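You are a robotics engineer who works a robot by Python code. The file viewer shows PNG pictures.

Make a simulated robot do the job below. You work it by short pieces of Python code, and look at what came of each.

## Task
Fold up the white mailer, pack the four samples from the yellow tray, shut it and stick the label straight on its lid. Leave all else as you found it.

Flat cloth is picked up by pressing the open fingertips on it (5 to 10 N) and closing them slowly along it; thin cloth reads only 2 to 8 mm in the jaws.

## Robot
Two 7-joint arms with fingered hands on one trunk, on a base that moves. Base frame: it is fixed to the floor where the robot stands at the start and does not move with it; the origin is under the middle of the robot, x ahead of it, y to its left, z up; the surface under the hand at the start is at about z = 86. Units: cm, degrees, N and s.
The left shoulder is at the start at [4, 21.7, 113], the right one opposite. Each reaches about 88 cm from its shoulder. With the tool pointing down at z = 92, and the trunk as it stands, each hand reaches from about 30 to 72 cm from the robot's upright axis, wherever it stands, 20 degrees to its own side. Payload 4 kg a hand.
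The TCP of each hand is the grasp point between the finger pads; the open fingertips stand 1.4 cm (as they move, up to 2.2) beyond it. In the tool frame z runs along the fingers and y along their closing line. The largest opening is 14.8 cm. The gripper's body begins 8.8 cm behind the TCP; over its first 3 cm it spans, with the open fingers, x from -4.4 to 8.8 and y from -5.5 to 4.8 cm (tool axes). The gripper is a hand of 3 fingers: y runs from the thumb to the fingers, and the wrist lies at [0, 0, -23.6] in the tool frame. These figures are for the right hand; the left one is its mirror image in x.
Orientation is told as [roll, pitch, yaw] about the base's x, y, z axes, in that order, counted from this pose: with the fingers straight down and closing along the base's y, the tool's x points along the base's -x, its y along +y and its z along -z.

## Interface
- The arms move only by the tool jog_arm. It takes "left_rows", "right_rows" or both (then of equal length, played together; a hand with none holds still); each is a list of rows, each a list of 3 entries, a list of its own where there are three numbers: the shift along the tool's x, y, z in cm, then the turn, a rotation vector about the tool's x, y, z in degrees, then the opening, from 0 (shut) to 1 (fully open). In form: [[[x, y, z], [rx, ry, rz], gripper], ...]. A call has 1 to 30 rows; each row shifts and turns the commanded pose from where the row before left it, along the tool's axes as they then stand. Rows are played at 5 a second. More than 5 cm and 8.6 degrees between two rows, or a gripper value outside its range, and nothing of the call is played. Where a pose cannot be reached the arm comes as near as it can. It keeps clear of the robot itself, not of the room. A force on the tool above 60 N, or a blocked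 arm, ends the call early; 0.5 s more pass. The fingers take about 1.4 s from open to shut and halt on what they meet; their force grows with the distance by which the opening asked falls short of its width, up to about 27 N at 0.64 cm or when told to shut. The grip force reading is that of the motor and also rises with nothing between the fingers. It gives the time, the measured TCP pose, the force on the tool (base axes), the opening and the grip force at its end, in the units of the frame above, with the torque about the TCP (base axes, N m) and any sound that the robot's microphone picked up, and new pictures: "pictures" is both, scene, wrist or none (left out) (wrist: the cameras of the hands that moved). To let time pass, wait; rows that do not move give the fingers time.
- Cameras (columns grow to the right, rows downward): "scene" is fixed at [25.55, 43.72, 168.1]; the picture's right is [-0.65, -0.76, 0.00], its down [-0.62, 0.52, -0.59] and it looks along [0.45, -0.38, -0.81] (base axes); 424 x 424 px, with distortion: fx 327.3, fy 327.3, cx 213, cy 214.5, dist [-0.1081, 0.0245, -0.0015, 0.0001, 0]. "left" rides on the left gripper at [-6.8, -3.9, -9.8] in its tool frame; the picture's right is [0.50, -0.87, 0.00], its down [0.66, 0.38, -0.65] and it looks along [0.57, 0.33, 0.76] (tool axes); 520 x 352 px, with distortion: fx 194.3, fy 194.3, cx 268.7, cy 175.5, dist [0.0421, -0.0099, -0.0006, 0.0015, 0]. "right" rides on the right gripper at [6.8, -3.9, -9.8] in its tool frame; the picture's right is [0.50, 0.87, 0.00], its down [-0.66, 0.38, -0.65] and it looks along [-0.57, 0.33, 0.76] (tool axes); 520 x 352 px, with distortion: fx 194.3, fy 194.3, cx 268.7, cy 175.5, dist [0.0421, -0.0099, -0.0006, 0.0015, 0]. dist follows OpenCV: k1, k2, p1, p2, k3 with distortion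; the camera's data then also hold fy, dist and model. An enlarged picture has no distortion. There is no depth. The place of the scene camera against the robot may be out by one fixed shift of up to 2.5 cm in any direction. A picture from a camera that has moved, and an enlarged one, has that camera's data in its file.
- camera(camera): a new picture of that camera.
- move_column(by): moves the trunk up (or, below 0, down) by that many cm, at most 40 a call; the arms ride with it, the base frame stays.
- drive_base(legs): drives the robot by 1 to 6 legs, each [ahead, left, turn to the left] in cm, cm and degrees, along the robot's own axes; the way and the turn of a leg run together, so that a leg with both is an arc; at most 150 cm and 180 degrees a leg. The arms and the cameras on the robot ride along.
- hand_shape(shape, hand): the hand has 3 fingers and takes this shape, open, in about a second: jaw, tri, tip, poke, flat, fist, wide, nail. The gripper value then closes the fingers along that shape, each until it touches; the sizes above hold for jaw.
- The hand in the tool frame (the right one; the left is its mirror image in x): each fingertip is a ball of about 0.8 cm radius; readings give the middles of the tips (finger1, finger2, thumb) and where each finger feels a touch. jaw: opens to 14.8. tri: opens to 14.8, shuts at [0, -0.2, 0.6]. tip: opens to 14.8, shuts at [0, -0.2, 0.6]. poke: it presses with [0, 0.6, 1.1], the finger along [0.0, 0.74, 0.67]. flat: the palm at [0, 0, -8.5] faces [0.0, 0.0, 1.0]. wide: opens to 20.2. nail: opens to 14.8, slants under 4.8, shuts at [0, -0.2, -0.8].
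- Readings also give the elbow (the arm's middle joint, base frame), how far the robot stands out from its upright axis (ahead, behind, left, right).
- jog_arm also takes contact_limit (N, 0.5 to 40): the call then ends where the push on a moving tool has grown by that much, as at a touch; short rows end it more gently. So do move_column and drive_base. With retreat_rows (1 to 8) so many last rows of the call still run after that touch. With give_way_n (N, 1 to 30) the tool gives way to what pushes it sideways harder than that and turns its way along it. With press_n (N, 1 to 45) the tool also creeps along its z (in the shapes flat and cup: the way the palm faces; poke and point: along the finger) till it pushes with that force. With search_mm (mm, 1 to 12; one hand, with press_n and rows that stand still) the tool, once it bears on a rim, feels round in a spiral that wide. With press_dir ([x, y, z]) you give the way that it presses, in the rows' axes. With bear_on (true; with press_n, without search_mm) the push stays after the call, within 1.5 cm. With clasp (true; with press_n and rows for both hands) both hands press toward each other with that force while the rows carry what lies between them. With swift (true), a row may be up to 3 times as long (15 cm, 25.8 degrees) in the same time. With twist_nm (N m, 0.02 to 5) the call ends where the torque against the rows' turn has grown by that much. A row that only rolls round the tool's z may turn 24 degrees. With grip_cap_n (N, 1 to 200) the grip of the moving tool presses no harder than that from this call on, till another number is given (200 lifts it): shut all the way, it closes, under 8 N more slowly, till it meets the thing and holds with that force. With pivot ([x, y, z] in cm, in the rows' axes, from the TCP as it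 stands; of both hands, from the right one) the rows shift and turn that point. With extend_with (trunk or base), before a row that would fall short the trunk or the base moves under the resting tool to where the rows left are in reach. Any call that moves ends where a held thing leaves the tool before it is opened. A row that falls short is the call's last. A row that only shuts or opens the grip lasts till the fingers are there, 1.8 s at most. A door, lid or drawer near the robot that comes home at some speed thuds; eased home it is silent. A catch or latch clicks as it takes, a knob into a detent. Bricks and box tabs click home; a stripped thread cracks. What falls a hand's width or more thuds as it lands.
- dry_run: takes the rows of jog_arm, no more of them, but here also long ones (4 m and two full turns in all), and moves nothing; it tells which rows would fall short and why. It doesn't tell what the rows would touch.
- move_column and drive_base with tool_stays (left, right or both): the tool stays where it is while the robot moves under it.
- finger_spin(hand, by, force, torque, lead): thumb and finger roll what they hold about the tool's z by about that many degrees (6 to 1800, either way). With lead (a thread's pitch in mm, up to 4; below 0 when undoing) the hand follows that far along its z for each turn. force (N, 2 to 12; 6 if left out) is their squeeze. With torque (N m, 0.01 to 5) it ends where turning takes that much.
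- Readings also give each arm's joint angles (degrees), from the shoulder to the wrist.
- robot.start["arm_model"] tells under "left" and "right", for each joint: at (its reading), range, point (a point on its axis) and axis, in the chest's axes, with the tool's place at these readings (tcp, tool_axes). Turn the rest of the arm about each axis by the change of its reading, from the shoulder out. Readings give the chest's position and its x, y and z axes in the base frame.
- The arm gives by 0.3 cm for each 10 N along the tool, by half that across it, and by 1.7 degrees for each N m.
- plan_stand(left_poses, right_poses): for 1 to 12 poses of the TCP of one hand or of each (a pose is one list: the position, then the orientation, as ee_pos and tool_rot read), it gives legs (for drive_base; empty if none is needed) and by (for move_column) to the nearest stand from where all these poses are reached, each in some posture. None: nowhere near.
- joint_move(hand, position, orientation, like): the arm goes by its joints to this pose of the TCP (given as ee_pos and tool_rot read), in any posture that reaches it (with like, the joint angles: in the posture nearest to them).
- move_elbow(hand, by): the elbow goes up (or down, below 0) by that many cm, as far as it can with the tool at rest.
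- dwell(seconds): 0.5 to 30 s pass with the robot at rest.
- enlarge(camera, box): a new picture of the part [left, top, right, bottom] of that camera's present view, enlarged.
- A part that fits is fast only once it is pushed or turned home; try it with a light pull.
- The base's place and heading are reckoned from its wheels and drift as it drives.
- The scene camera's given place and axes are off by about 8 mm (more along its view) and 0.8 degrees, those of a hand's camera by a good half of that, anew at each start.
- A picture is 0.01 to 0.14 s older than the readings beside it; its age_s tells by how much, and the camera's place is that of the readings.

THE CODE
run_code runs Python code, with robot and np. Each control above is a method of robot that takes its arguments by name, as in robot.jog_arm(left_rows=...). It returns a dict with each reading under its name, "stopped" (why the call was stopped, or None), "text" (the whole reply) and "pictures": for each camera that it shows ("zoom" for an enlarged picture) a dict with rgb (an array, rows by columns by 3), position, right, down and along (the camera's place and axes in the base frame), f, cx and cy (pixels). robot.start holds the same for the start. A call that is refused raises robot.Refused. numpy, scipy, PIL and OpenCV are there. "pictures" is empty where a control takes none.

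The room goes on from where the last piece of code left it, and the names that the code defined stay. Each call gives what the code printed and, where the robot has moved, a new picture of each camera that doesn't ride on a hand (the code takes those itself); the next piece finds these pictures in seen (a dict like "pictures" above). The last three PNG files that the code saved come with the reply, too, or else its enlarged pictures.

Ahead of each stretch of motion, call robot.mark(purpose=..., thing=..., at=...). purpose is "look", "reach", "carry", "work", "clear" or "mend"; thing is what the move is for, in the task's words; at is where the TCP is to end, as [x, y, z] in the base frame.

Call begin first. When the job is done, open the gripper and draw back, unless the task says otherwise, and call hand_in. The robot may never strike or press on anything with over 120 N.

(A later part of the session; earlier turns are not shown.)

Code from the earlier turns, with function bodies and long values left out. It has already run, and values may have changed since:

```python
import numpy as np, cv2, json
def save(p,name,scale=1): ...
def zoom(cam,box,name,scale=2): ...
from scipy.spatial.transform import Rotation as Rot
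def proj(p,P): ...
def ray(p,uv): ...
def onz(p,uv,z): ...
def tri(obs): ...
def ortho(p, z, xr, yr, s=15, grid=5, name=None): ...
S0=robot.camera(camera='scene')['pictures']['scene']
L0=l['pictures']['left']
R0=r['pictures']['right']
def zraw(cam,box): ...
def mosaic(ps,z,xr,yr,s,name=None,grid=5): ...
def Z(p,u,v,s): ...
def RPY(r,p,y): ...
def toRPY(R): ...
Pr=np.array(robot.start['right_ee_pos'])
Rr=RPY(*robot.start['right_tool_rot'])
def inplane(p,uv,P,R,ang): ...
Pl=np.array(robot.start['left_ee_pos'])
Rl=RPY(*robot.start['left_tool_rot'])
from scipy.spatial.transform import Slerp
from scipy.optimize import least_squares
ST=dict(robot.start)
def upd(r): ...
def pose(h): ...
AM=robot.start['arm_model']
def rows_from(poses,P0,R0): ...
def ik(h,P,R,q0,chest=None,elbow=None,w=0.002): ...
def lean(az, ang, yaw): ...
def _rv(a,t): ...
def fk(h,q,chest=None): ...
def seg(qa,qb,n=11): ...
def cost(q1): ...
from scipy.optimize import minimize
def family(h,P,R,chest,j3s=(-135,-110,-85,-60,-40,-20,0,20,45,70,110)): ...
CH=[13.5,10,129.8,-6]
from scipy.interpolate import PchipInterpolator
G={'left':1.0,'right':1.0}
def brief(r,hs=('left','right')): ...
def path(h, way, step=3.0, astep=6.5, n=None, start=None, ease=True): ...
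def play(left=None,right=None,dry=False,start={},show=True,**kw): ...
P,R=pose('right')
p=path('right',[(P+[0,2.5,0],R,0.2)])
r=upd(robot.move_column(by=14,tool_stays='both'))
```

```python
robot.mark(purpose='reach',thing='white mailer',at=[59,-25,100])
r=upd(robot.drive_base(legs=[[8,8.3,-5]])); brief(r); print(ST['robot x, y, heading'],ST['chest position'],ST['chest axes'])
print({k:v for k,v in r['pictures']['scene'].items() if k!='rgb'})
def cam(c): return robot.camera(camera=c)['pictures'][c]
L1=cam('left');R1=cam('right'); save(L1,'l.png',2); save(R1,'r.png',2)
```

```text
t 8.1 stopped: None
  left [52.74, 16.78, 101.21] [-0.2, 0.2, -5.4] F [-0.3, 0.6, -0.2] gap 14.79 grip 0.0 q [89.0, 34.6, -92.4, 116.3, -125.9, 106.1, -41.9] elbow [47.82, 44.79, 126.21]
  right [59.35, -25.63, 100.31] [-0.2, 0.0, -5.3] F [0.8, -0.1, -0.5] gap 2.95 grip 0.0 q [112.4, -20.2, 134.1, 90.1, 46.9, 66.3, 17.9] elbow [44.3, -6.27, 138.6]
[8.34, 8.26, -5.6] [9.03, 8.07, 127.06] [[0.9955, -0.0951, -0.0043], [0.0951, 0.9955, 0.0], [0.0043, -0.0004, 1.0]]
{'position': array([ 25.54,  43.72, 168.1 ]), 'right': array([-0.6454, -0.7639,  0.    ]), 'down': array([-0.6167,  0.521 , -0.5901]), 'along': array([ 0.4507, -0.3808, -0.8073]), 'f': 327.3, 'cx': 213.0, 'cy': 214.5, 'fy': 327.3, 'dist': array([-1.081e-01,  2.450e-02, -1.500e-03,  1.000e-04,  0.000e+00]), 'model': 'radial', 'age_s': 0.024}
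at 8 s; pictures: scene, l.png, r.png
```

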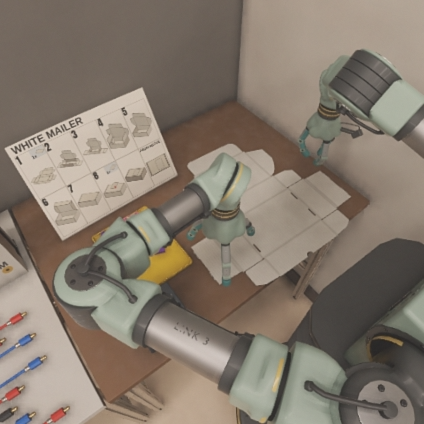

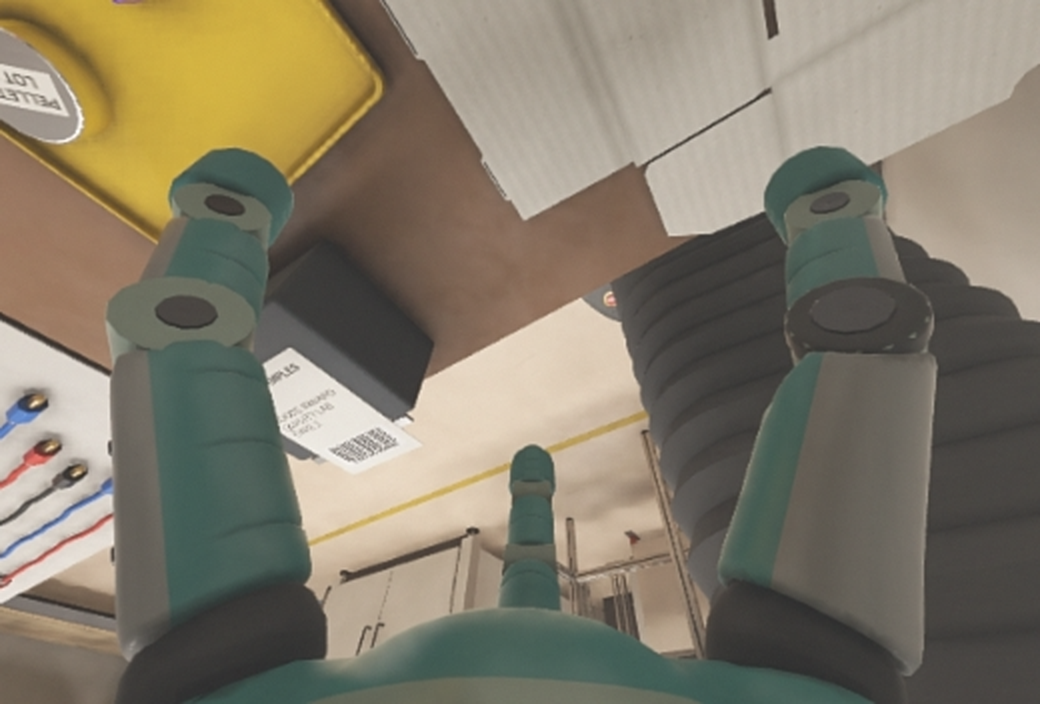

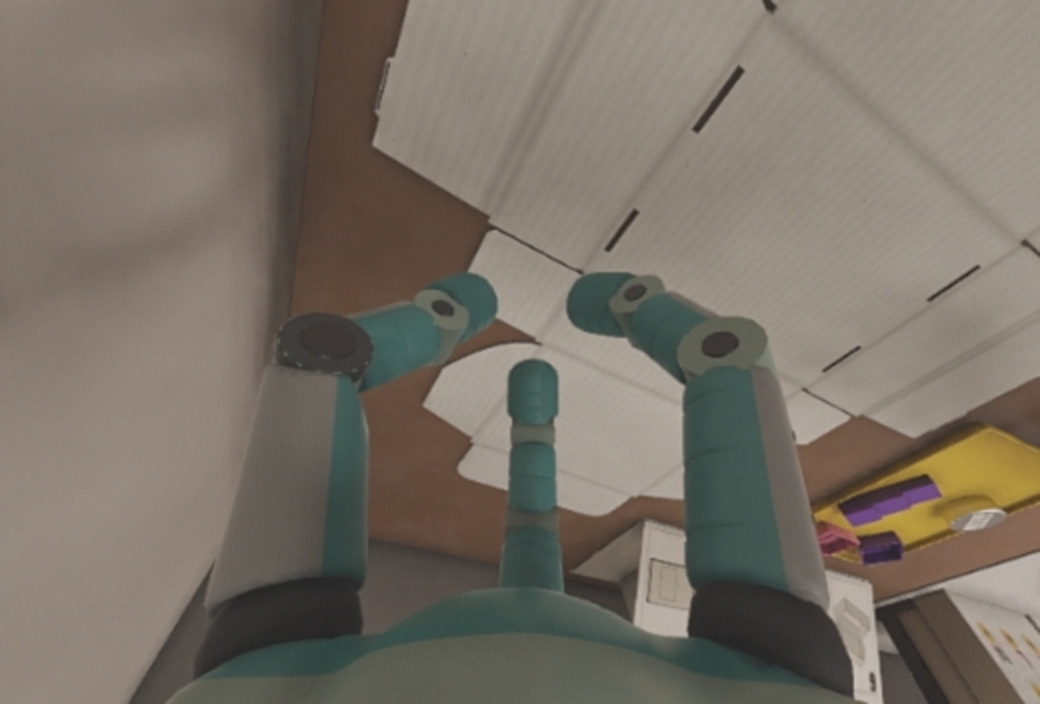

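```python
SZ1=[zraw('scene',[x,y,x+80,y+80]) for x in (170,235,300) for y in (130,190,240)]
mosaic(SZ1,86.15,(38,98),(-40,22),20,'a.png')
RZ1=[zraw('right',[x,y,x+180,y+122]) for x in (170,340) for y in (0,110,200)]
mosaic(RZ1,86.15,(38,98),(-40,22),20,'b.png')
LZ1=[zraw('left',[x,y,x+180,y+122]) for x in (0,170,340) for y in (0,110)]
mosaic(LZ1,86.15,(38,78),(-15,47),20,'c.png');
```

```text
at 8 s; pictures: a.png, b.png, c.png
```

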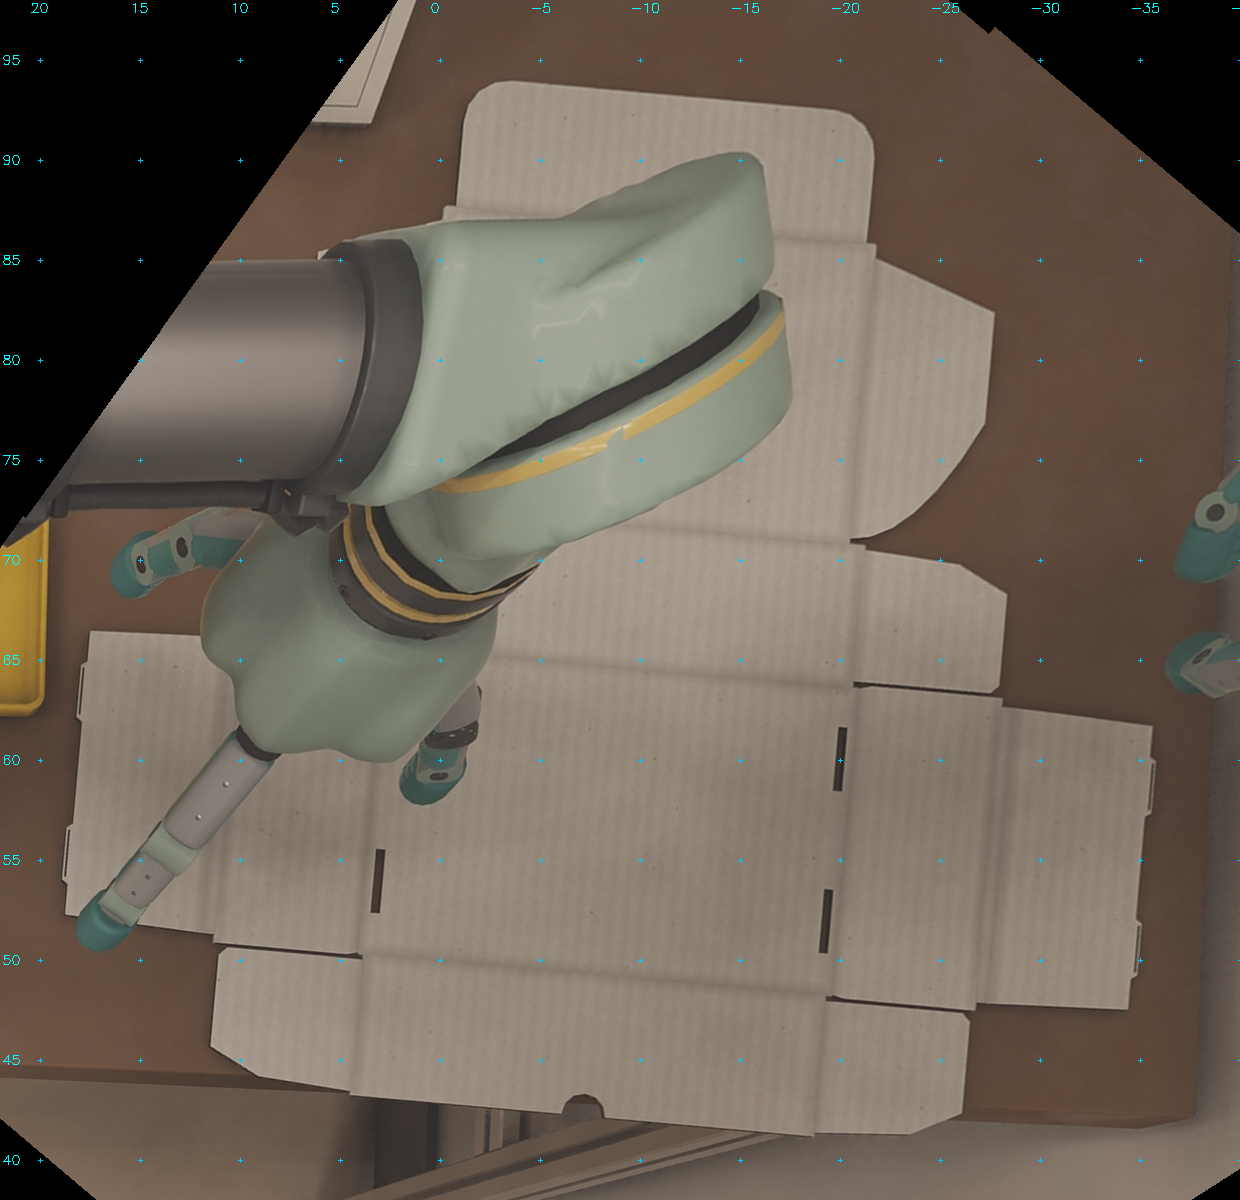

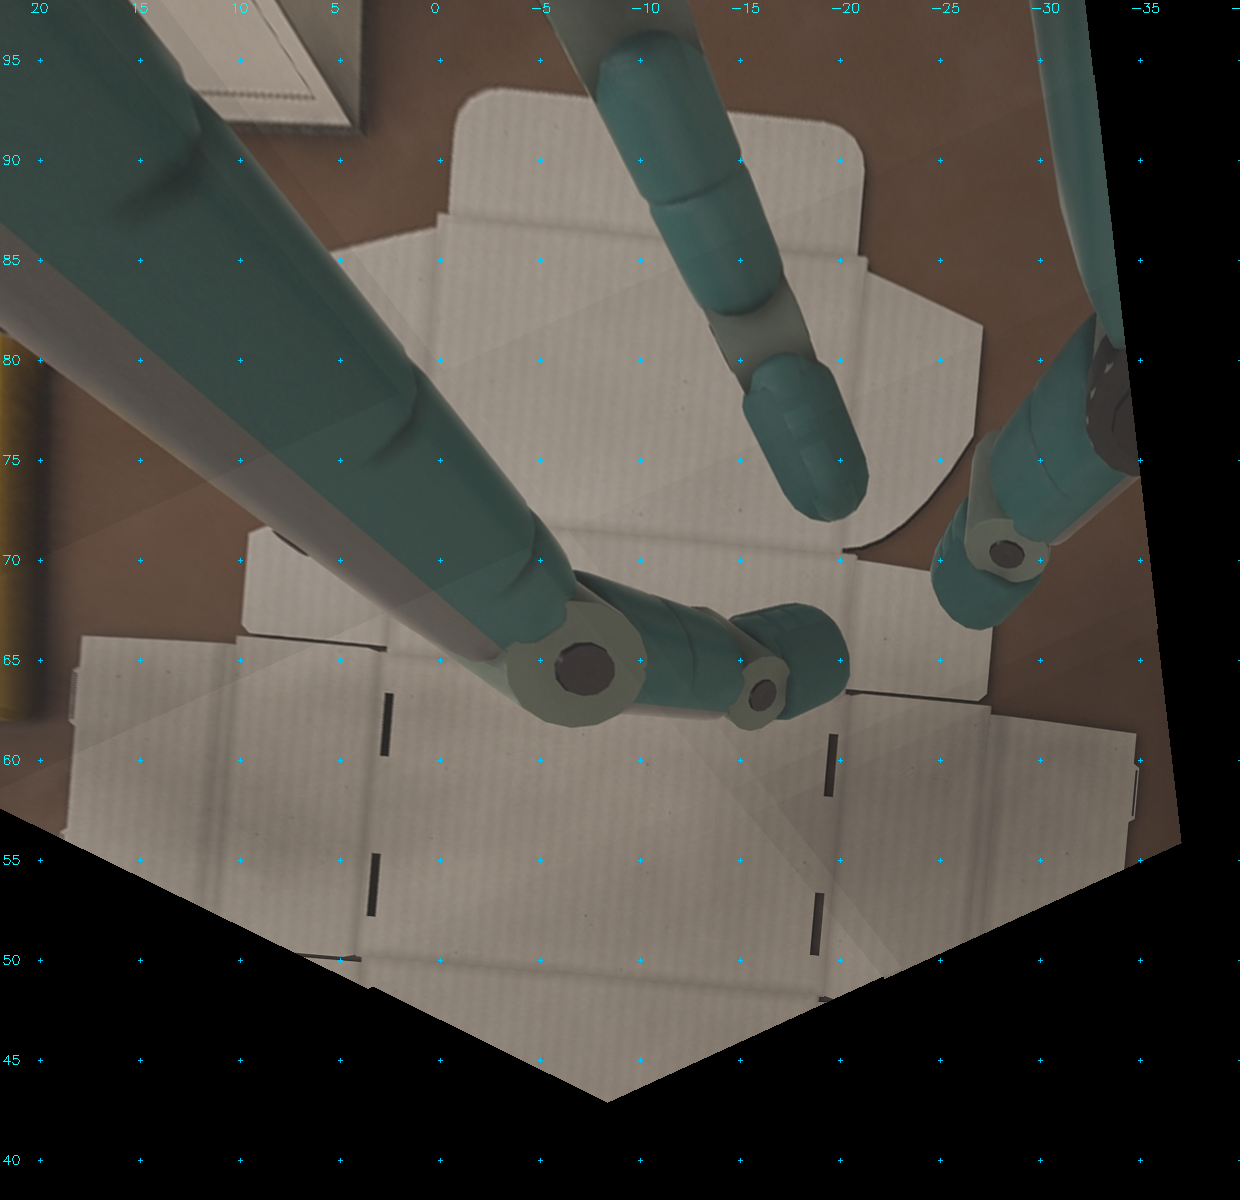

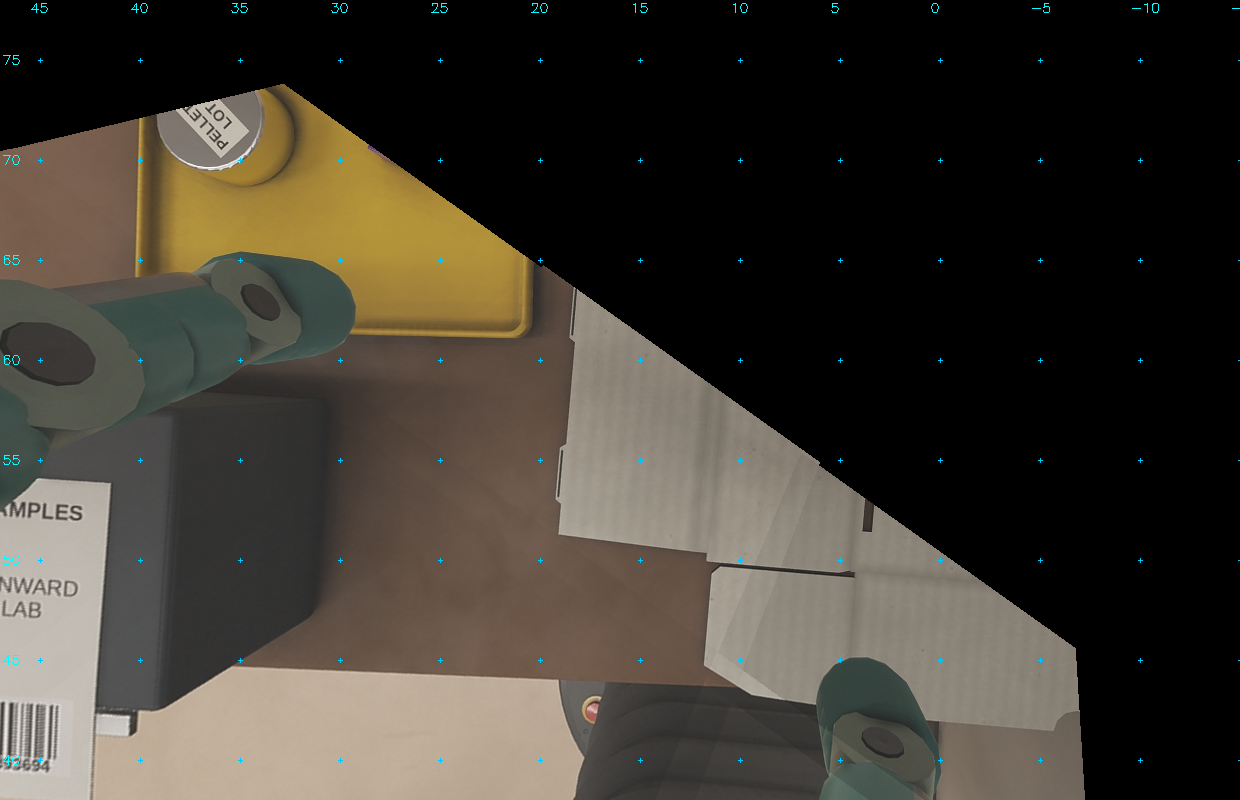

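```python
def m2w(c,r,x1=98,y1=22,s=20,z=86.15): return np.array([x1-r/s,y1-c/s,z])
B0=m2w(608.5,820); BY=-5.11
def w2b(P,B=None,yaw=None):
    B=B0 if B is None else B; yaw=BY if yaw is None else yaw
    return (np.asarray(P)-B)@_rv([0,0,1],np.radians(yaw))
def b2w(p,B=None,yaw=None):
    B=B0 if B is None else B; yaw=BY if yaw is None else yaw
    return np.asarray(p,float)@_rv([0,0,1],np.radians(yaw)).T+B
pts={'tipLB':(90,631),'tipLF':(65,914),'tipRB':(1152,726),'tipRF':(1127,1009),'owLF':(213,942),'owRF':(976,1009),'owRB':(1002,699),'iwRB':(1002,707),'feL1':(219,955),'feL2':(210,1046),'feL3':(259,1075),'fwL':(349,1094),'feR1':(969,1021),'feR2':(961,1113),'feR3':(909,1133),'fwR':(814,1135),'slLF':(378,881),'slRF':(826,921),'slRB':(840,759),'beR2':(1006,594),'beR3':(961,565),'bwR':(866,545),'beR1':(998,686),'lidL':(443,207),'lidR':(876,245),'dR1':(994,312),'dR2':(985,423),'dR3':(945,485),'dR4':(900,525),'hR':(851,540),'crLF':(362,957),'crRF':(827,997),'crRB':(854,686),'tuck':(640,92),'tuckR':(873,170),'notch':(584,1094),'tabR':(1155,765),'crS':(843,850),'crT1':(989,850),'crD':(860,400),'tblL':(100,1068),'tblR':(1100,1115)}
for k,v in pts.items(): print(k,w2b(m2w(*v)).round(2)[:2],end='; ')
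print()
q0=np.array(ST['right_joint angles'])
Ph=b2w([-2.0,-0.5,6]);Rh=lean(175,28,-35)
for E in ([26,-14,93],[26,-20,93]):
    q2,e=ik('right',Ph,Rh,[15,10,-15,115,135,120,90],elbow=np.array(E,float),w=1e-4); print(q2.round(0),e)
    CH=None
    P,W,E,dev,sink=seg(q0,q2,9); print(P.round(0).tolist(),'\n',W.round(0).tolist(),'\n',E.round(0).tolist(),dev,sink)
```

```text
tipLB [ 7.1  26.66]; tipLF [-7.1  26.65]; tipRB [  7.1  -26.65]; tipRF [ -7.1  -26.66]; owLF [-7.84 19.15]; owRF [ -7.78 -19.14]; owRB [  7.78 -19.06]; iwRB [  7.38 -19.09]; feL1 [-8.46 18.8 ]; feL2 [-13.03  18.84]; feL3 [-14.26  16.27]; fwL [-14.8  11.7]; feR1 [ -8.4  -18.85]; feR2 [-13.02 -18.86]; feR3 [-14.25 -16.36]; fwR [-14.77 -11.64]; slLF [-4.06 11.21]; slRF [ -4.06 -11.28]; slRB [  4.07 -11.26]; beR2 [ 13.03 -18.79]; beR3 [ 14.27 -16.42]; bwR [ 14.84 -11.6 ]; beR1 [  8.41 -18.8 ]; lidL [29.79 10.97]; lidR [ 29.83 -10.76]; dR1 [ 27.02 -16.94]; dR2 [ 21.45 -16.98]; dR3 [ 18.18 -15.27]; dR4 [ 15.99 -13.2 ]; hR [ 15.02 -10.83]; crLF [-7.92 11.67]; crRF [ -7.84 -11.67]; crRB [  7.77 -11.63]; tuck [36.4   1.67]; tuckR [ 33.55 -10.28]; notch [-13.75  -0.  ]; tabR [  5.17 -26.97]; crS [ -0.45 -11.81]; crT1 [  0.2  -19.08]; crD [ 22.04 -10.65]; tblL [-14.62  24.22]; tblR [-12.5  -25.79]; 
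[ 19.  -0. -19. 123. 114. 151.  74.] 0.0012530908279937288
[[59.0, -26.0, 101.0], [54.0, -35.0, 99.0], [50.0, -43.0, 100.0], [48.0, -48.0, 103.0], [51.0, -50.0, 108.0], [55.0, -47.0, 110.0], [61.0, -38.0, 109.0], [62.0, -24.0, 102.0], [55.0, -9.0, 92.0]] 
 [[59.0, -26.0, 124.0], [55.0, -33.0, 123.0], [51.0, -38.0, 123.0], [48.0, -39.0, 125.0], [48.0, -37.0, 127.0], [48.0, -32.0, 127.0], [49.0, -25.0, 125.0], [48.0, -16.0, 120.0], [44.0, -8.0, 113.0]] 
 [[44.0, -7.0, 139.0], [46.0, -9.0, 133.0], [47.0, -11.0, 126.0], [46.0, -12.0, 120.0], [44.0, -13.0, 114.0], [41.0, -14.0, 108.0], [37.0, -14.0, 102.0], [32.0, -14.0, 97.0], [25.0, -14.0, 93.0]] 26.40298235996506 0.0
[ 23.   8. -27. 123. 123. 151.  88.] 0.0017730243877681115
[[59.0, -26.0, 101.0], [54.0, -36.0, 100.0], [50.0, -45.0, 102.0], [49.0, -51.0, 107.0], [51.0, -53.0, 113.0], [57.0, -49.0, 117.0], [63.0, -38.0, 114.0], [64.0, -24.0, 105.0], [55.0, -9.0, 92.0]] 
 [[59.0, -26.0, 124.0], [54.0, -34.0, 123.0], [50.0, -40.0, 125.0], [47.0, -41.0, 128.0], [47.0, -39.0, 131.0], [48.0, -33.0, 131.0], [49.0, -25.0, 128.0], [49.0, -16.0, 121.0], [44.0, -8.0, 113.0]] 
 [[44.0, -7.0, 139.0], [46.0, -9.0, 133.0], [47.0, -12.0, 127.0], [47.0, -14.0, 121.0], [45.0, -16.0, 115.0], [42.0, -17.0, 109.0], [38.0, -18.0, 103.0], [33.0, -19.0, 99.0], [26.0, -19.0, 95.0]] 30.798018803216994 0.0
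at 8 s; pictures: none, as the robot has not moved
```

```python
q2,e=ik('right',Ph,Rh,[15,10,-15,115,135,120,90],elbow=np.array([25,-13,93.]),w=1e-4)
def cost(q1):
    c=0
    for qa,qb in((q0,q1),(q1,q2)):
        P,W,E,dev,sink=seg(qa,qb)
        c+=np.linalg.norm(np.diff(P,axis=0),axis=1).sum()+0.05*np.linalg.norm(qb-qa)+0.3*np.linalg.norm(np.diff(W,axis=0),axis=1).sum()
        c+=10*(max(0,dev-14)+max(0,sink-2)+np.maximum(0,-31-P[:,1]).sum()+np.maximum(0,-29-W[:,1]).sum()+np.maximum(0,P[:,1]-0).sum()+np.maximum(0,92-P[:,2]).sum()+np.maximum(0,98-W[:,2]).sum()+np.maximum(0,P[:,0]-92).sum())
    return c
lo,hi=np.array(AM['right']['range']).T; lo=lo+[2,1.5,2,15,2,2,2]
res=[]
for s in ([55,-20,60,55,70,120,0],[45,-20,30,70,100,130,0],[70,-20,80,40,60,100,0]):
    m=minimize(cost,np.array(s,float),method='Nelder-Mead',bounds=list(zip(lo,hi-5)),options=dict(maxfev=1500,initial_simplex=np.vstack([s,s+np.eye(7)*10])))
    res.append((m.fun,m.x)); print(round(m.fun,1),m.x.round(0))
q1=min(res,key=lambda r:r[0])[1]
for qa,qb in((q0,q1),(q1,q2)):
    P,W,E,dev,sink=seg(qa,qb,7); print(P.round(0).tolist(),'\n',W.round(0).tolist(),'\n',E.round(0).tolist(),dev,sink)
print(q2.round(0))
```

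```text
73.3 [ 72. -21.  65.  56.  35. 143.  33.]
73.7 [ 71. -22.  64.  56.  31. 159.  44.]
73.2 [ 74. -21.  68.  58.  35. 144.  17.]
[[59.0, -26.0, 101.0], [59.0, -28.0, 101.0], [59.0, -29.0, 101.0], [59.0, -29.0, 101.0], [59.0, -28.0, 101.0], [59.0, -26.0, 100.0], [59.0, -23.0, 98.0]] 
 [[59.0, -26.0, 124.0], [60.0, -28.0, 124.0], [62.0, -29.0, 125.0], [64.0, -29.0, 124.0], [65.0, -27.0, 124.0], [67.0, -25.0, 122.0], [69.0, -21.0, 120.0]] 
 [[44.0, -7.0, 139.0], [45.0, -7.0, 135.0], [46.0, -7.0, 132.0], [46.0, -7.0, 128.0], [46.0, -7.0, 125.0], [46.0, -7.0, 122.0], [45.0, -6.0, 118.0]] 3.301407354641968 0.0
[[59.0, -23.0, 98.0], [58.0, -27.0, 96.0], [59.0, -31.0, 96.0], [60.0, -31.0, 96.0], [61.0, -27.0, 96.0], [60.0, -19.0, 95.0], [55.0, -9.0, 92.0]] 
 [[69.0, -21.0, 120.0], [65.0, -25.0, 119.0], [62.0, -26.0, 119.0], [59.0, -23.0, 118.0], [55.0, -19.0, 117.0], [50.0, -13.0, 115.0], [44.0, -8.0, 113.0]] 
 [[45.0, -6.0, 118.0], [44.0, -8.0, 113.0], [42.0, -9.0, 109.0], [39.0, -10.0, 104.0], [35.0, -11.0, 100.0], [30.0, -12.0, 96.0], [25.0, -13.0, 93.0]] 8.27484476187645 0.0
[ 18.  -2. -17. 123. 113. 151.  72.]
at 8 s; pictures: none, as the robot has not moved
```

```python
def cost(q1):
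    c=0
    for qa,qb in((q0,q1),(q1,q2)):
        P,W,E,dev,sink=seg(qa,qb)
        C=np.array([(lambda f:f[0]+f[1]@[6.8,-3.9,-9.8])(fk('right',qa+(qb-qa)*t)) for t in np.linspace(0,1,7)])
        c+=np.linalg.norm(np.diff(P,axis=0),axis=1).sum()+0.05*np.linalg.norm(qb-qa)+0.3*np.linalg.norm(np.diff(W,axis=0),axis=1).sum()
        c+=10*(max(0,dev-14)+max(0,sink-2)+np.maximum(0,-28.5-P[:,1]).sum()+np.maximum(0,-28-W[:,1]).sum()+np.maximum(0,-33-C[:,1]).sum()+np.maximum(0,92-P[:,2]).sum())
    return c
s=np.array([72,-21,65,52,35,143,33.])
m=minimize(cost,s,method='Nelder-Mead',bounds=list(zip(lo,hi-8)),options=dict(maxfev=1500,initial_simplex=np.vstack([s,s+np.eye(7)*8])))
q1=m.x; print(m.fun,q1.round(0))
for qa,qb in((q0,q1),(q1,q2)):
    P,W,E,dev,sink=seg(qa,qb,7); print(P.round(0).tolist(),'\n',W.round(0).tolist(),dev,sink)
def jmove(h,q,P=None,R=None):
    if P is None: P,R,_=fk(h,q)
    r=upd(robot.joint_move(hand=h,position=[float(v) for v in P],orientation=[float(v) for v in toRPY(R)],like=[float(v) for v in q])); brief(r,[h]); return r
if m.fun<100:
    robot.mark(purpose='reach',thing='white mailer',at=Ph.round(1).tolist())
    r=jmove('right',q1)
```

```text
78.78553641772358 [ 73. -21.  67.  47.  28. 156.  44.]
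[[59.0, -26.0, 101.0], [59.0, -27.0, 101.0], [60.0, -28.0, 102.0], [60.0, -27.0, 102.0], [60.0, -25.0, 101.0], [60.0, -22.0, 99.0], [59.0, -18.0, 97.0]] 
 [[59.0, -26.0, 124.0], [61.0, -28.0, 125.0], [63.0, -28.0, 125.0], [66.0, -27.0, 124.0], [68.0, -25.0, 123.0], [70.0, -21.0, 121.0], [71.0, -17.0, 117.0]] 2.1080174211693197 0.0
[[59.0, -18.0, 97.0], [58.0, -23.0, 94.0], [58.0, -27.0, 93.0], [59.0, -29.0, 93.0], [60.0, -26.0, 94.0], [60.0, -19.0, 93.0], [55.0, -9.0, 92.0]] 
 [[71.0, -17.0, 117.0], [68.0, -22.0, 115.0], [64.0, -24.0, 116.0], [60.0, -23.0, 116.0], [56.0, -19.0, 116.0], [51.0, -13.0, 115.0], [44.0, -8.0, 113.0]] 11.225768126820437 0.0
t 11.0 stopped: None
  right [59.06, -17.7, 96.62] [-26.9, 16.2, -55.6] F [0.3, 0.0, 0.1] gap 2.95 grip 0.0 q [73.7, -22.9, 70.4, 49.3, 26.8, 152.8, 44.2] elbow [44.78, -5.33, 118.16]
at 11 s; pictures: scene
```

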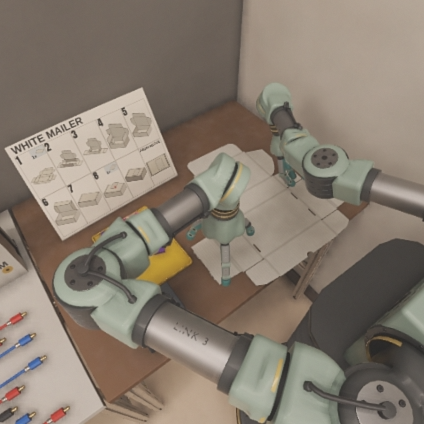

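```python
RZ2=[zraw('right',[x,y,x+180,y+122]) for x in (0,170,340) for y in (0,110,200)]; R2=cam('right')
q1m=np.array(ST['right_joint angles'])
P,W,E,dev,sink=seg(q1m,q2,7); print(P.round(0).tolist())
r=jmove('right',q2,Ph,Rh)
RZ3=[zraw('right',[x,y,x+180,y+122]) for x in (0,170,340) for y in (0,110,200)]; R3=cam('right')
mosaic(RZ2,86.15,(38,98),(-40,22),20,'a.png'); mosaic(RZ3,86.15,(38,98),(-40,22),20,'b.png'); save(R3,'r.png',2)
```

```text
[[59.0, -18.0, 97.0], [58.0, -23.0, 94.0], [58.0, -28.0, 93.0], [59.0, -29.0, 94.0], [60.0, -26.0, 94.0], [60.0, -19.0, 94.0], [55.0, -9.0, 92.0]]
t 15.0 stopped: None
  right [55.0, -8.85, 92.16] [14.8, -24.1, -38.3] F [0.8, 0.4, -1.2] gap 2.95 grip 0.1 q [18.1, -2.3, -17.1, 123.6, 110.7, 152.3, 70.0] elbow [24.36, -12.85, 93.34]
at 15 s; pictures: scene, a.png, b.png, r.png
```

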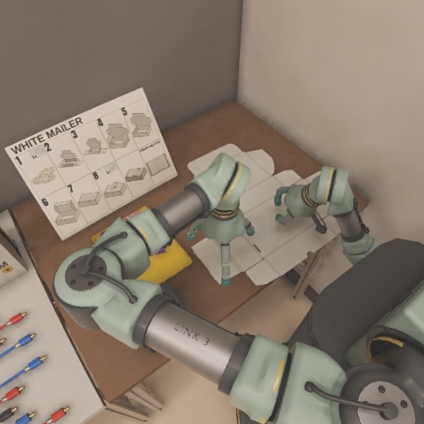

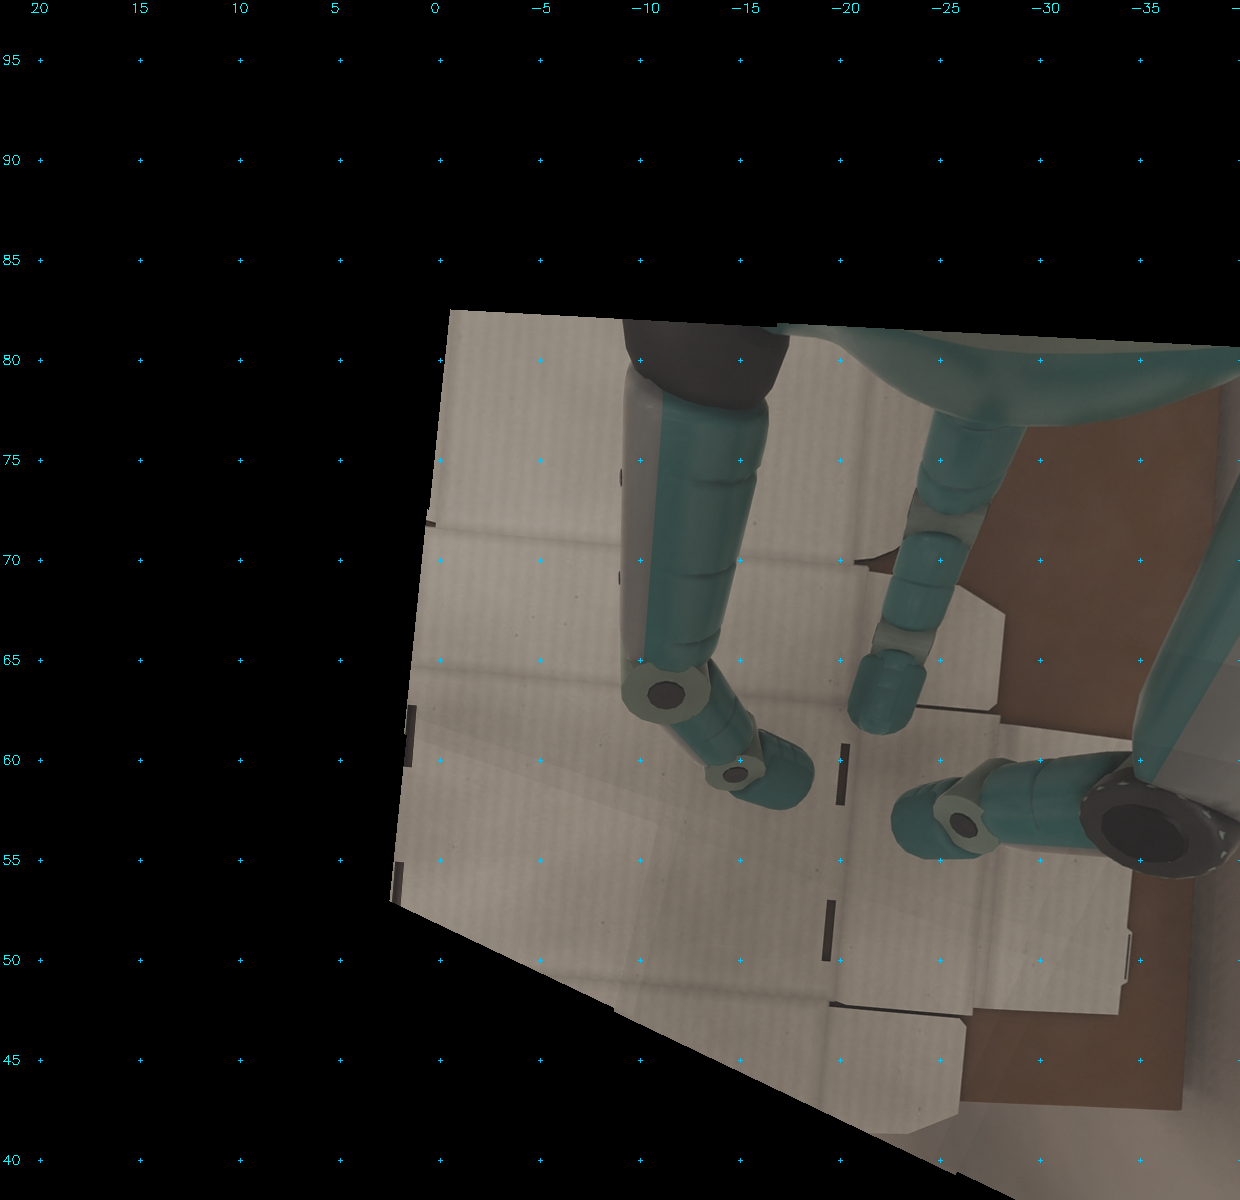

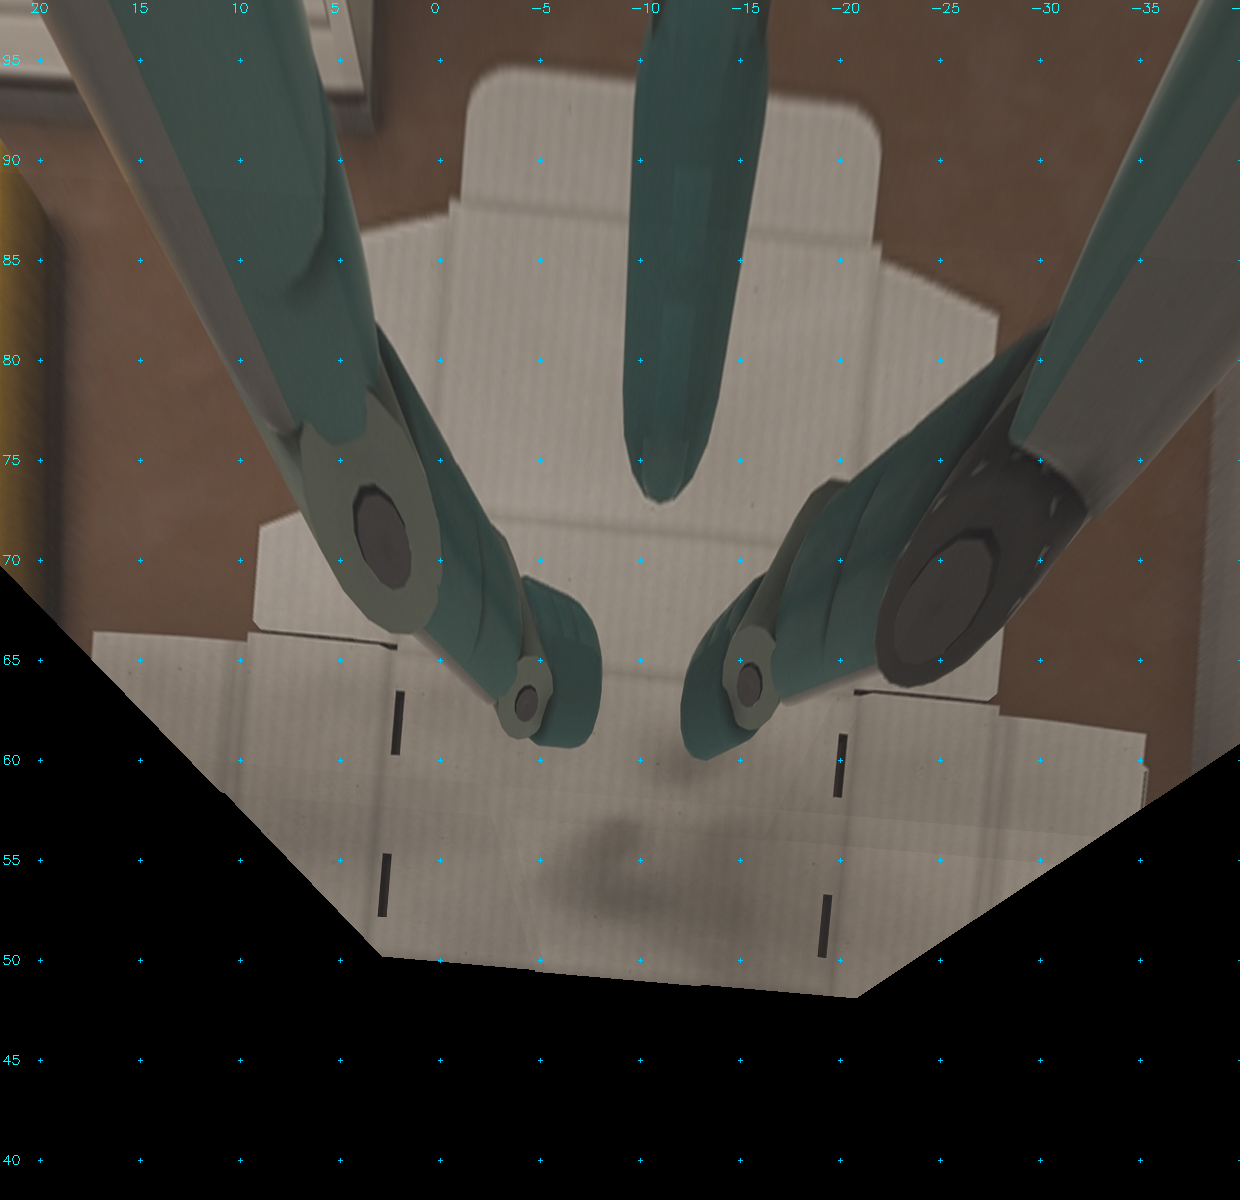

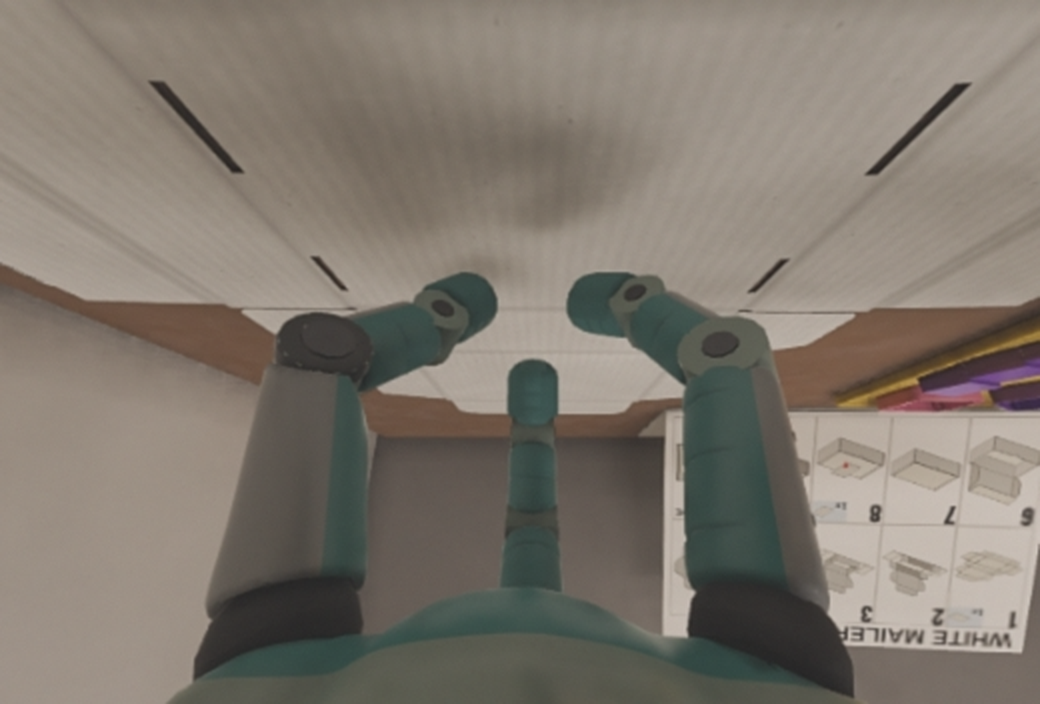

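```python
MP={'tipRB':(7.1,-26.65),'tipRF':(-7.1,-26.65),'tipLB':(7.1,26.65),'tipLF':(-7.1,26.65),'slRB':(4.06,-11.25),'slRF':(-4.06,-11.25),'slLB':(4.06,11.25),'slLF':(-4.06,11.25),
'beR2':(13.03,-18.82),'beL2':(13.03,18.82),'feR2':(-13.03,-18.82),'feL2':(-13.03,18.82),'beR3':(14.26,-16.35),'feR3':(-14.26,-16.35),'feL3':(-14.26,16.35),'beL3':(14.26,16.35),
'dR1':(27.02,-16.95),'dL1':(27.02,16.95),'dR2':(21.45,-16.97),'dL2':(21.45,16.97),'fwR':(-14.8,-11.67),'fwL':(-14.8,11.67),'lidR':(29.8,-10.85),'lidL':(29.8,10.85),'owLF':(-7.8,19.12),'owRF':(-7.8,-19.12),'feL1':(-8.42,18.82),'owLB':(7.8,19.12),'owRB':(7.8,-19.12)}
OBS=[]  # (camera, position, axes, direction in camera, model key, stand)
def addobs(c,p,d,z=86.15,x1=98,y1=22,s=20,stand=1):
    A=np.array([p['right'],p['down'],p['along']]).T; o=np.array(p['position'],float)
    for k,(cc,rr) in d.items():
        v=A.T@(m2w(cc,rr,x1,y1,s,z)-o); OBS.append((c,o,A,v/np.linalg.norm(v),k,stand))
addobs('right',R0,dict(tipRB=(1139,731),tipRF=(1116,1009),tipLF=(58,919),slRB=(832,764),slRF=(819,924),beR2=(996,601),beR3=(949,571),dR1=(984,322),dR2=(975,431),fwR=(811,1135),fwL=(350,1098),feL2=(205,1049),lidR=(866,252),dL1=(304,256)),z=86,stand=0)
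addobs('right',R1,dict(tipRB=(1136,734),tipLB=(82,636),slRB=(831,765),slRF=(817,924),slLF=(373,885),slLB=(387,725),beL2=(249,533),dR1=(983,326),dR2=(973,435),lidR=(866,257),lidL=(438,213)))
addobs('right',R2,dict(tipRF=(1118,1014),slRB=(843,774),slRF=(829,931),beR2=(1005,614),feR2=(958,1114),feR3=(908,1134),slLB=(410,736)))
addobs('right',R3,dict(tipLB=(93,631),tipRB=(1146,734),slLB=(398,723),slLF=(385,885),slRB=(840,766),slRF=(825,926),beL2=(260,527),dR1=(998,316)))
addobs('left',L1,dict(tipLF=(559,535),feL2=(704,665),owLF=(707,561),feL1=(711,575),feL3=(752,695)),x1=78,y1=47)
addobs('left',L0,dict(tipLF=(164,735),feL2=(273,832),feL3=(308,855),fwL=(377,867)),z=86,x1=100,y1=30,s=15,stand=0)
addobs('scene',S0,{k:v for k,v in pts.items() if k in MP})
# joint discs of the two near fingers, open hand (half-size pixel coordinates)
def tooldir(p,uv):
    o,d=ray(p,((uv[0]+.5)/2-.5,(uv[1]+.5)/2-.5)); A=np.array([p['right'],p['down'],p['along']]).T; return A.T@d
DR=[tooldir(R0,uv) for uv in [(255,231),(802,234),(234,338),(821,337)]]
DL=[tooldir(L0,uv) for uv in [(829,203),(224,204),(850,311),(186,312)]]
CAMT={'right':(np.array([6.8,-3.9,-9.8]),(Rr.T@np.array([R0['right'],R0['down'],R0['along']]).T)),'left':(np.array([-6.8,-3.9,-9.8]),(Rl.T@np.array([L0['right'],L0['down'],L0['along']]).T))}
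CAMT['right']=(Rr.T@(R0['position']-Pr),CAMT['right'][1]); CAMT['left']=(Rl.T@(L0['position']-Pl),CAMT['left'][1])
def corr(o,A,x): return o+A@x[:3], A@Rot.from_rotvec(np.radians(x[3:6])).as_matrix()
IDX={'right':0,'left':6,'scene':12}
def resid(x):
    e=[]
    for c,o,A,v,k,st in OBS:
        o2,A2=corr(o,A,x[IDX[c]:IDX[c]+6])
        X=b2w(np.append(np.array(MP[k])*x[22],0),x[18:21],x[21])
        if st==0: X=_rv([0,0,1],np.radians(x[25]))@X+[x[23],x[24],0]
        d=A2.T@(X-o2); n=np.linalg.norm(d); e+=list((d/n-v)/np.hypot(0.0015 if c!='scene' else 0.0003,0.05/n))
    for i in range(4):
        X=x[26+3*i:29+3*i]
        for c,D,m in(('right',DR,1),('left',DL,-1)):
            o2,A2=corr(*CAMT[c],x[IDX[c]:IDX[c]+6]); d=A2.T@(X*[m,1,1]-o2); e+=list((d/np.linalg.norm(d)-D[i])/0.003)
    # disc priors: about 0.8 cm beside the finger's plane, toward the camera
    for i,(ang,sg) in enumerate([(270,1),(30,-1),(270,1),(30,-1)]):
        n=np.array([-np.sin(np.radians(ang)),np.cos(np.radians(ang)),0])*sg; e.append((x[26+3*i:29+3*i]@n-0.8)/0.12)
    e+=list(x[0:12]/np.array(([0.4]*3+[0.45]*3)*2)); e+=list(x[12:18]/[1.5,1.5,1.5,.8,.8,.8]); e+=list(x[23:26]/[0.2,0.2,0.2])
    return np.array(e)
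x0=np.zeros(38);x0[18:23]=[*B0,BY,1];x0[26:]=[.8,-7.8,-1.5,7.1,3.2,-1.5,.8,-6.6,-4.6,6.1,2.6,-4.6]
def ba(x0):
    s=least_squares(resid,x0,loss='soft_l1'); x=s.x; sd=np.sqrt(np.diag(np.linalg.inv(s.jac.T@s.jac)))
    for n,a,b in(('right',0,6),('left',6,12),('scene',12,18),('blank',18,23),('drift',23,26),('discs',26,38)): print(n,x[a:b].round(3),'+-',sd[a:b].round(2))
    print('rms',np.sqrt(np.mean(s.fun**2)),np.abs(s.fun).max()); return x
XB=ba(x0)
```

```text
right [ 0.451 -0.143 -0.728  0.632 -0.134 -0.301] +- [0.1  0.08 0.07 0.1  0.12 0.11]
left [ 0.386  0.222  0.074  0.923 -0.08   0.25 ] +- [0.11 0.12 0.08 0.44 0.28 0.18]
scene [ 0.96   0.954  0.706  0.055 -0.091 -0.113] +- [0.27 0.21 0.29 0.1  0.13 0.12]
blank [55.881 -8.188 86.179 -4.927  0.987] +- [0.06 0.08 0.07 0.14 0.  ]
drift [-0.108 -0.253  0.156] +- [0.04 0.08 0.07]
discs [ 0.776 -7.878 -1.606  7.075  3.136 -1.45   0.82  -6.612 -4.754  6.065
  2.583 -4.604] +- [0.12 0.11 0.24 0.09 0.15 0.2  0.12 0.09 0.17 0.09 0.13 0.13]
rms 0.5831220426503391 2.1495758622735273
at 15 s; pictures: none, as the robot has not moved
```

```python
B0=XB[18:21].copy(); BY=XB[21]; SC=XB[22]
def fix(p,c):
    q=dict(p); o,A=corr(np.array(p['position'],float),np.array([p['right'],p['down'],p['along']]).T,XB[IDX[c]:IDX[c]+6])
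    q.update(position=o,right=A[:,0],down=A[:,1],along=A[:,2]); return q
def pic(c): return fix(cam(c),c)
def zf(c,box): return fix(zraw(c,box),c)
def zat(c,P,half,name=None,scale=2.2):
    p=pic(c); u,v=proj(p,np.array(P,float)); H,W=p['rgb'].shape[:2]; hv=half*H/W
    u=np.clip(u,half,W-half); v=np.clip(v,hv,H-hv)
    z=zf(c,[u-half,v-hv,u+half,v+hv])
    if name: save(z,name,scale)
    return z
def tips(h):
    P,R=pose(h); return P+np.array(ST[h+'_fingertips'])@R.T
print(ST['right_fingertips'],tips('right').round(2))
P,R=pose('right')
T=b2w([-2.6,-0.5,0]); T[2]=P[2]-(tips('right')[:,2].min()-0.8-86.18)+0.3
robot.mark(purpose='reach',thing='white mailer',at=T.round(1).tolist())
r=play(right=path('right',[(T,R,0.2)],step=1.5))
def press(h,n,rows=4,d=(0,0,-1),**kw):
    P,R=pose(h)
    r=upd(robot.jog_arm(**{h+'_rows':[[[0,0,0],[0,0,0],G[h]]]*rows},press_n=n,press_dir=(R.T@np.array(d,float)).round(4).tolist(),**kw)); brief(r,[h]); return r
robot.mark(purpose='work',thing='white mailer',at=(T-[0,0,0.4]).round(1).tolist())
r=press('right',10,6,bear_on=True)
print(r['text']); print(tips('right').round(2))
```

```text
[[1.89, 1.11, 0.66], [-1.85, 1.09, 0.59], [0.04, -2.26, 0.59]] [[ 54.53  -6.9   91.06]
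 [ 57.17  -9.03  92.65]
 [ 54.08 -10.71  91.1 ]]
t 16.5 stopped: None
  right [53.37, -8.41, 88.44] [14.8, -24.1, -38.3] F [-0.3, 0.2, -0.1] gap 2.96 grip 0.1 q [11.4, -2.9, -17.1, 123.0, 120.0, 137.4, 80.8] elbow [20.73, -12.11, 91.99]
  > right_touch: [-, -, [0.47, -2.52, 1.51]]
  > right joints allow a turn about the tool's z of: [0.0, -320.0]
t 18.3 stopped: None
  right [53.25, -8.37, 88.14] [14.6, -24.3, -38.3] F [-1.3, 0.0, 10.7] gap 2.98 grip 0.0 q [11.3, -3.1, -16.9, 122.7, 120.2, 136.5, 81.0] elbow [20.36, -12.25, 91.89]
  > left_mean force: [-0.27, -0.07, 0.22]
  > right_mean force: [-1.73, -0.97, 9.09]
  > right_still pressing with: 10
  > right_touch: [[1.92, 0.59, 1.58], -, [0.49, -2.31, 1.38]]
  > right joints allow a turn about the tool's z of: [0.0, -320.0]
t: 18.3
left_ee_pos: [52.77, 16.88, 101.26]
left_tool_rot: [-0.2, 0.2, -5.4]
left_ft_force: [0.2, 0.4, 0.3]
left_mean force: [-0.27, -0.07, 0.22]
left_torque: [0.04, -0.02, -0.02]
left_finger_gap: 14.79
left_grasp_force: 0.0
left_shape: jaw
left_fingertips: [[-7.11, 4.08, 0.6], [7.1, 4.07, 0.64], [0.05, -8.17, 0.59]]
left_joint angles: [88.9, 34.4, -92.6, 115.6, -125.8, 105.9, -42.3]
left_elbow: [47.8, 44.48, 126.5]
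right_ee_pos: [53.25, -8.37, 88.14]
right_tool_rot: [14.6, -24.3, -38.3]
right_ft_force: [-1.3, 0.0, 10.7]
right_mean force: [-1.73, -0.97, 9.09]
right_still pressing with: 10
right_torque: [-0.12, 0.07, -0.07]
right_finger_gap: 2.98
right_grasp_force: 0.0
right_shape: jaw
right_fingertips: [[1.89, 1.11, 0.66], [-1.85, 1.09, 0.59], [-0.08, -2.22, 0.51]]
right_touch: [[1.92, 0.59, 1.58], -, [0.49, -2.31, 1.38]]
right_joint angles: [11.3, -3.1, -16.9, 122.7, 120.2, 136.5, 81.0]
right_elbow: [20.36, -12.25, 91.89]
right joints allow a turn about the tool's z of: [0.0, -320.0]
trunk travel left (down, up): [-44.0, 6.5]
robot x, y, heading: [8.33, 8.25, -5.6]
stands out: [52.8, 27.6, 46.2, 27.6]
chest position: [8.7, 8.22, 127.08]
chest axes: [[0.9955, -0.095, -0.0027], [0.095, 0.9955, -0.0008], [0.0027, 0.0005, 1.0]]
[[ 52.78  -6.42  87.04]
 [ 55.41  -8.55  88.63]
 [ 52.4  -10.27  87.21]]
at 18 s; pictures: scene
```

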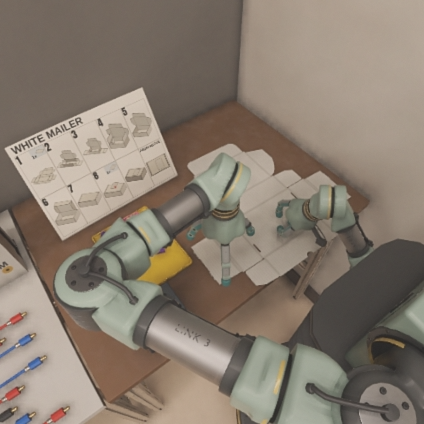

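```python
def bs(u,v,z=0): return b2w([u*SC,v*SC,z])
def az(a,el=0): return np.array([np.cos(np.radians(a))*np.cos(np.radians(el)),np.sin(np.radians(a))*np.cos(np.radians(el)),np.sin(np.radians(el))])
def track(h,poses,q=None,show=True):
    q=np.array(ST[h+'_joint angles'] if q is None else q,float); out=[]
    for P,R,*_ in poses:
        q,e=ik(h,P,R,q,w=0.004); out.append((q,e))
    if show:
        for i in sorted(set(np.linspace(0,len(out)-1,5).astype(int))): print('   ',out[i][0].round(0),round(out[i][1],2),fk(h,out[i][0])[2][3].round(0))
    return out
E0=bs(17.3,14.6); print(E0)
Rs=lean(135,20,-18)
tipT=np.array([2.0,1.15,0.2])
Ps=E0+az(128)*1.6+[0,0,3.3]-Rs@tipT
p=path('left',[(Ps+[-4,3,3],Rs,0.22),(Ps,Rs,0.22)])
track('left',p); play(left=p,dry=True)
```

```text
[74.13124991  4.70244253 86.17854097]
    [  88.   34.  -93.  112. -126.  104.  -45.] 0.0 [ 48.  44. 126.]
    [  87.   32.  -93.  106. -127.   99.  -49.] 0.0 [ 48.  43. 125.]
    [  82.   27.  -91.   92. -129.   88.  -57.] 0.0 [ 49.  40. 122.]
    [  76.   20.  -89.   75. -129.   76.  -66.] 0.0 [ 49.  36. 119.]
    [  74.   10.  -87.   56. -125.   72.  -76.] 0.0 [ 50.  30. 117.]
every row is in reach
left fingertips at the last pose, as now bent (base frame): [[82.4, 6.1, 91.6], [69.5, 9.9, 87.3], [71.9, -3.4, 91.3]]
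at 18 s; pictures: scene
```

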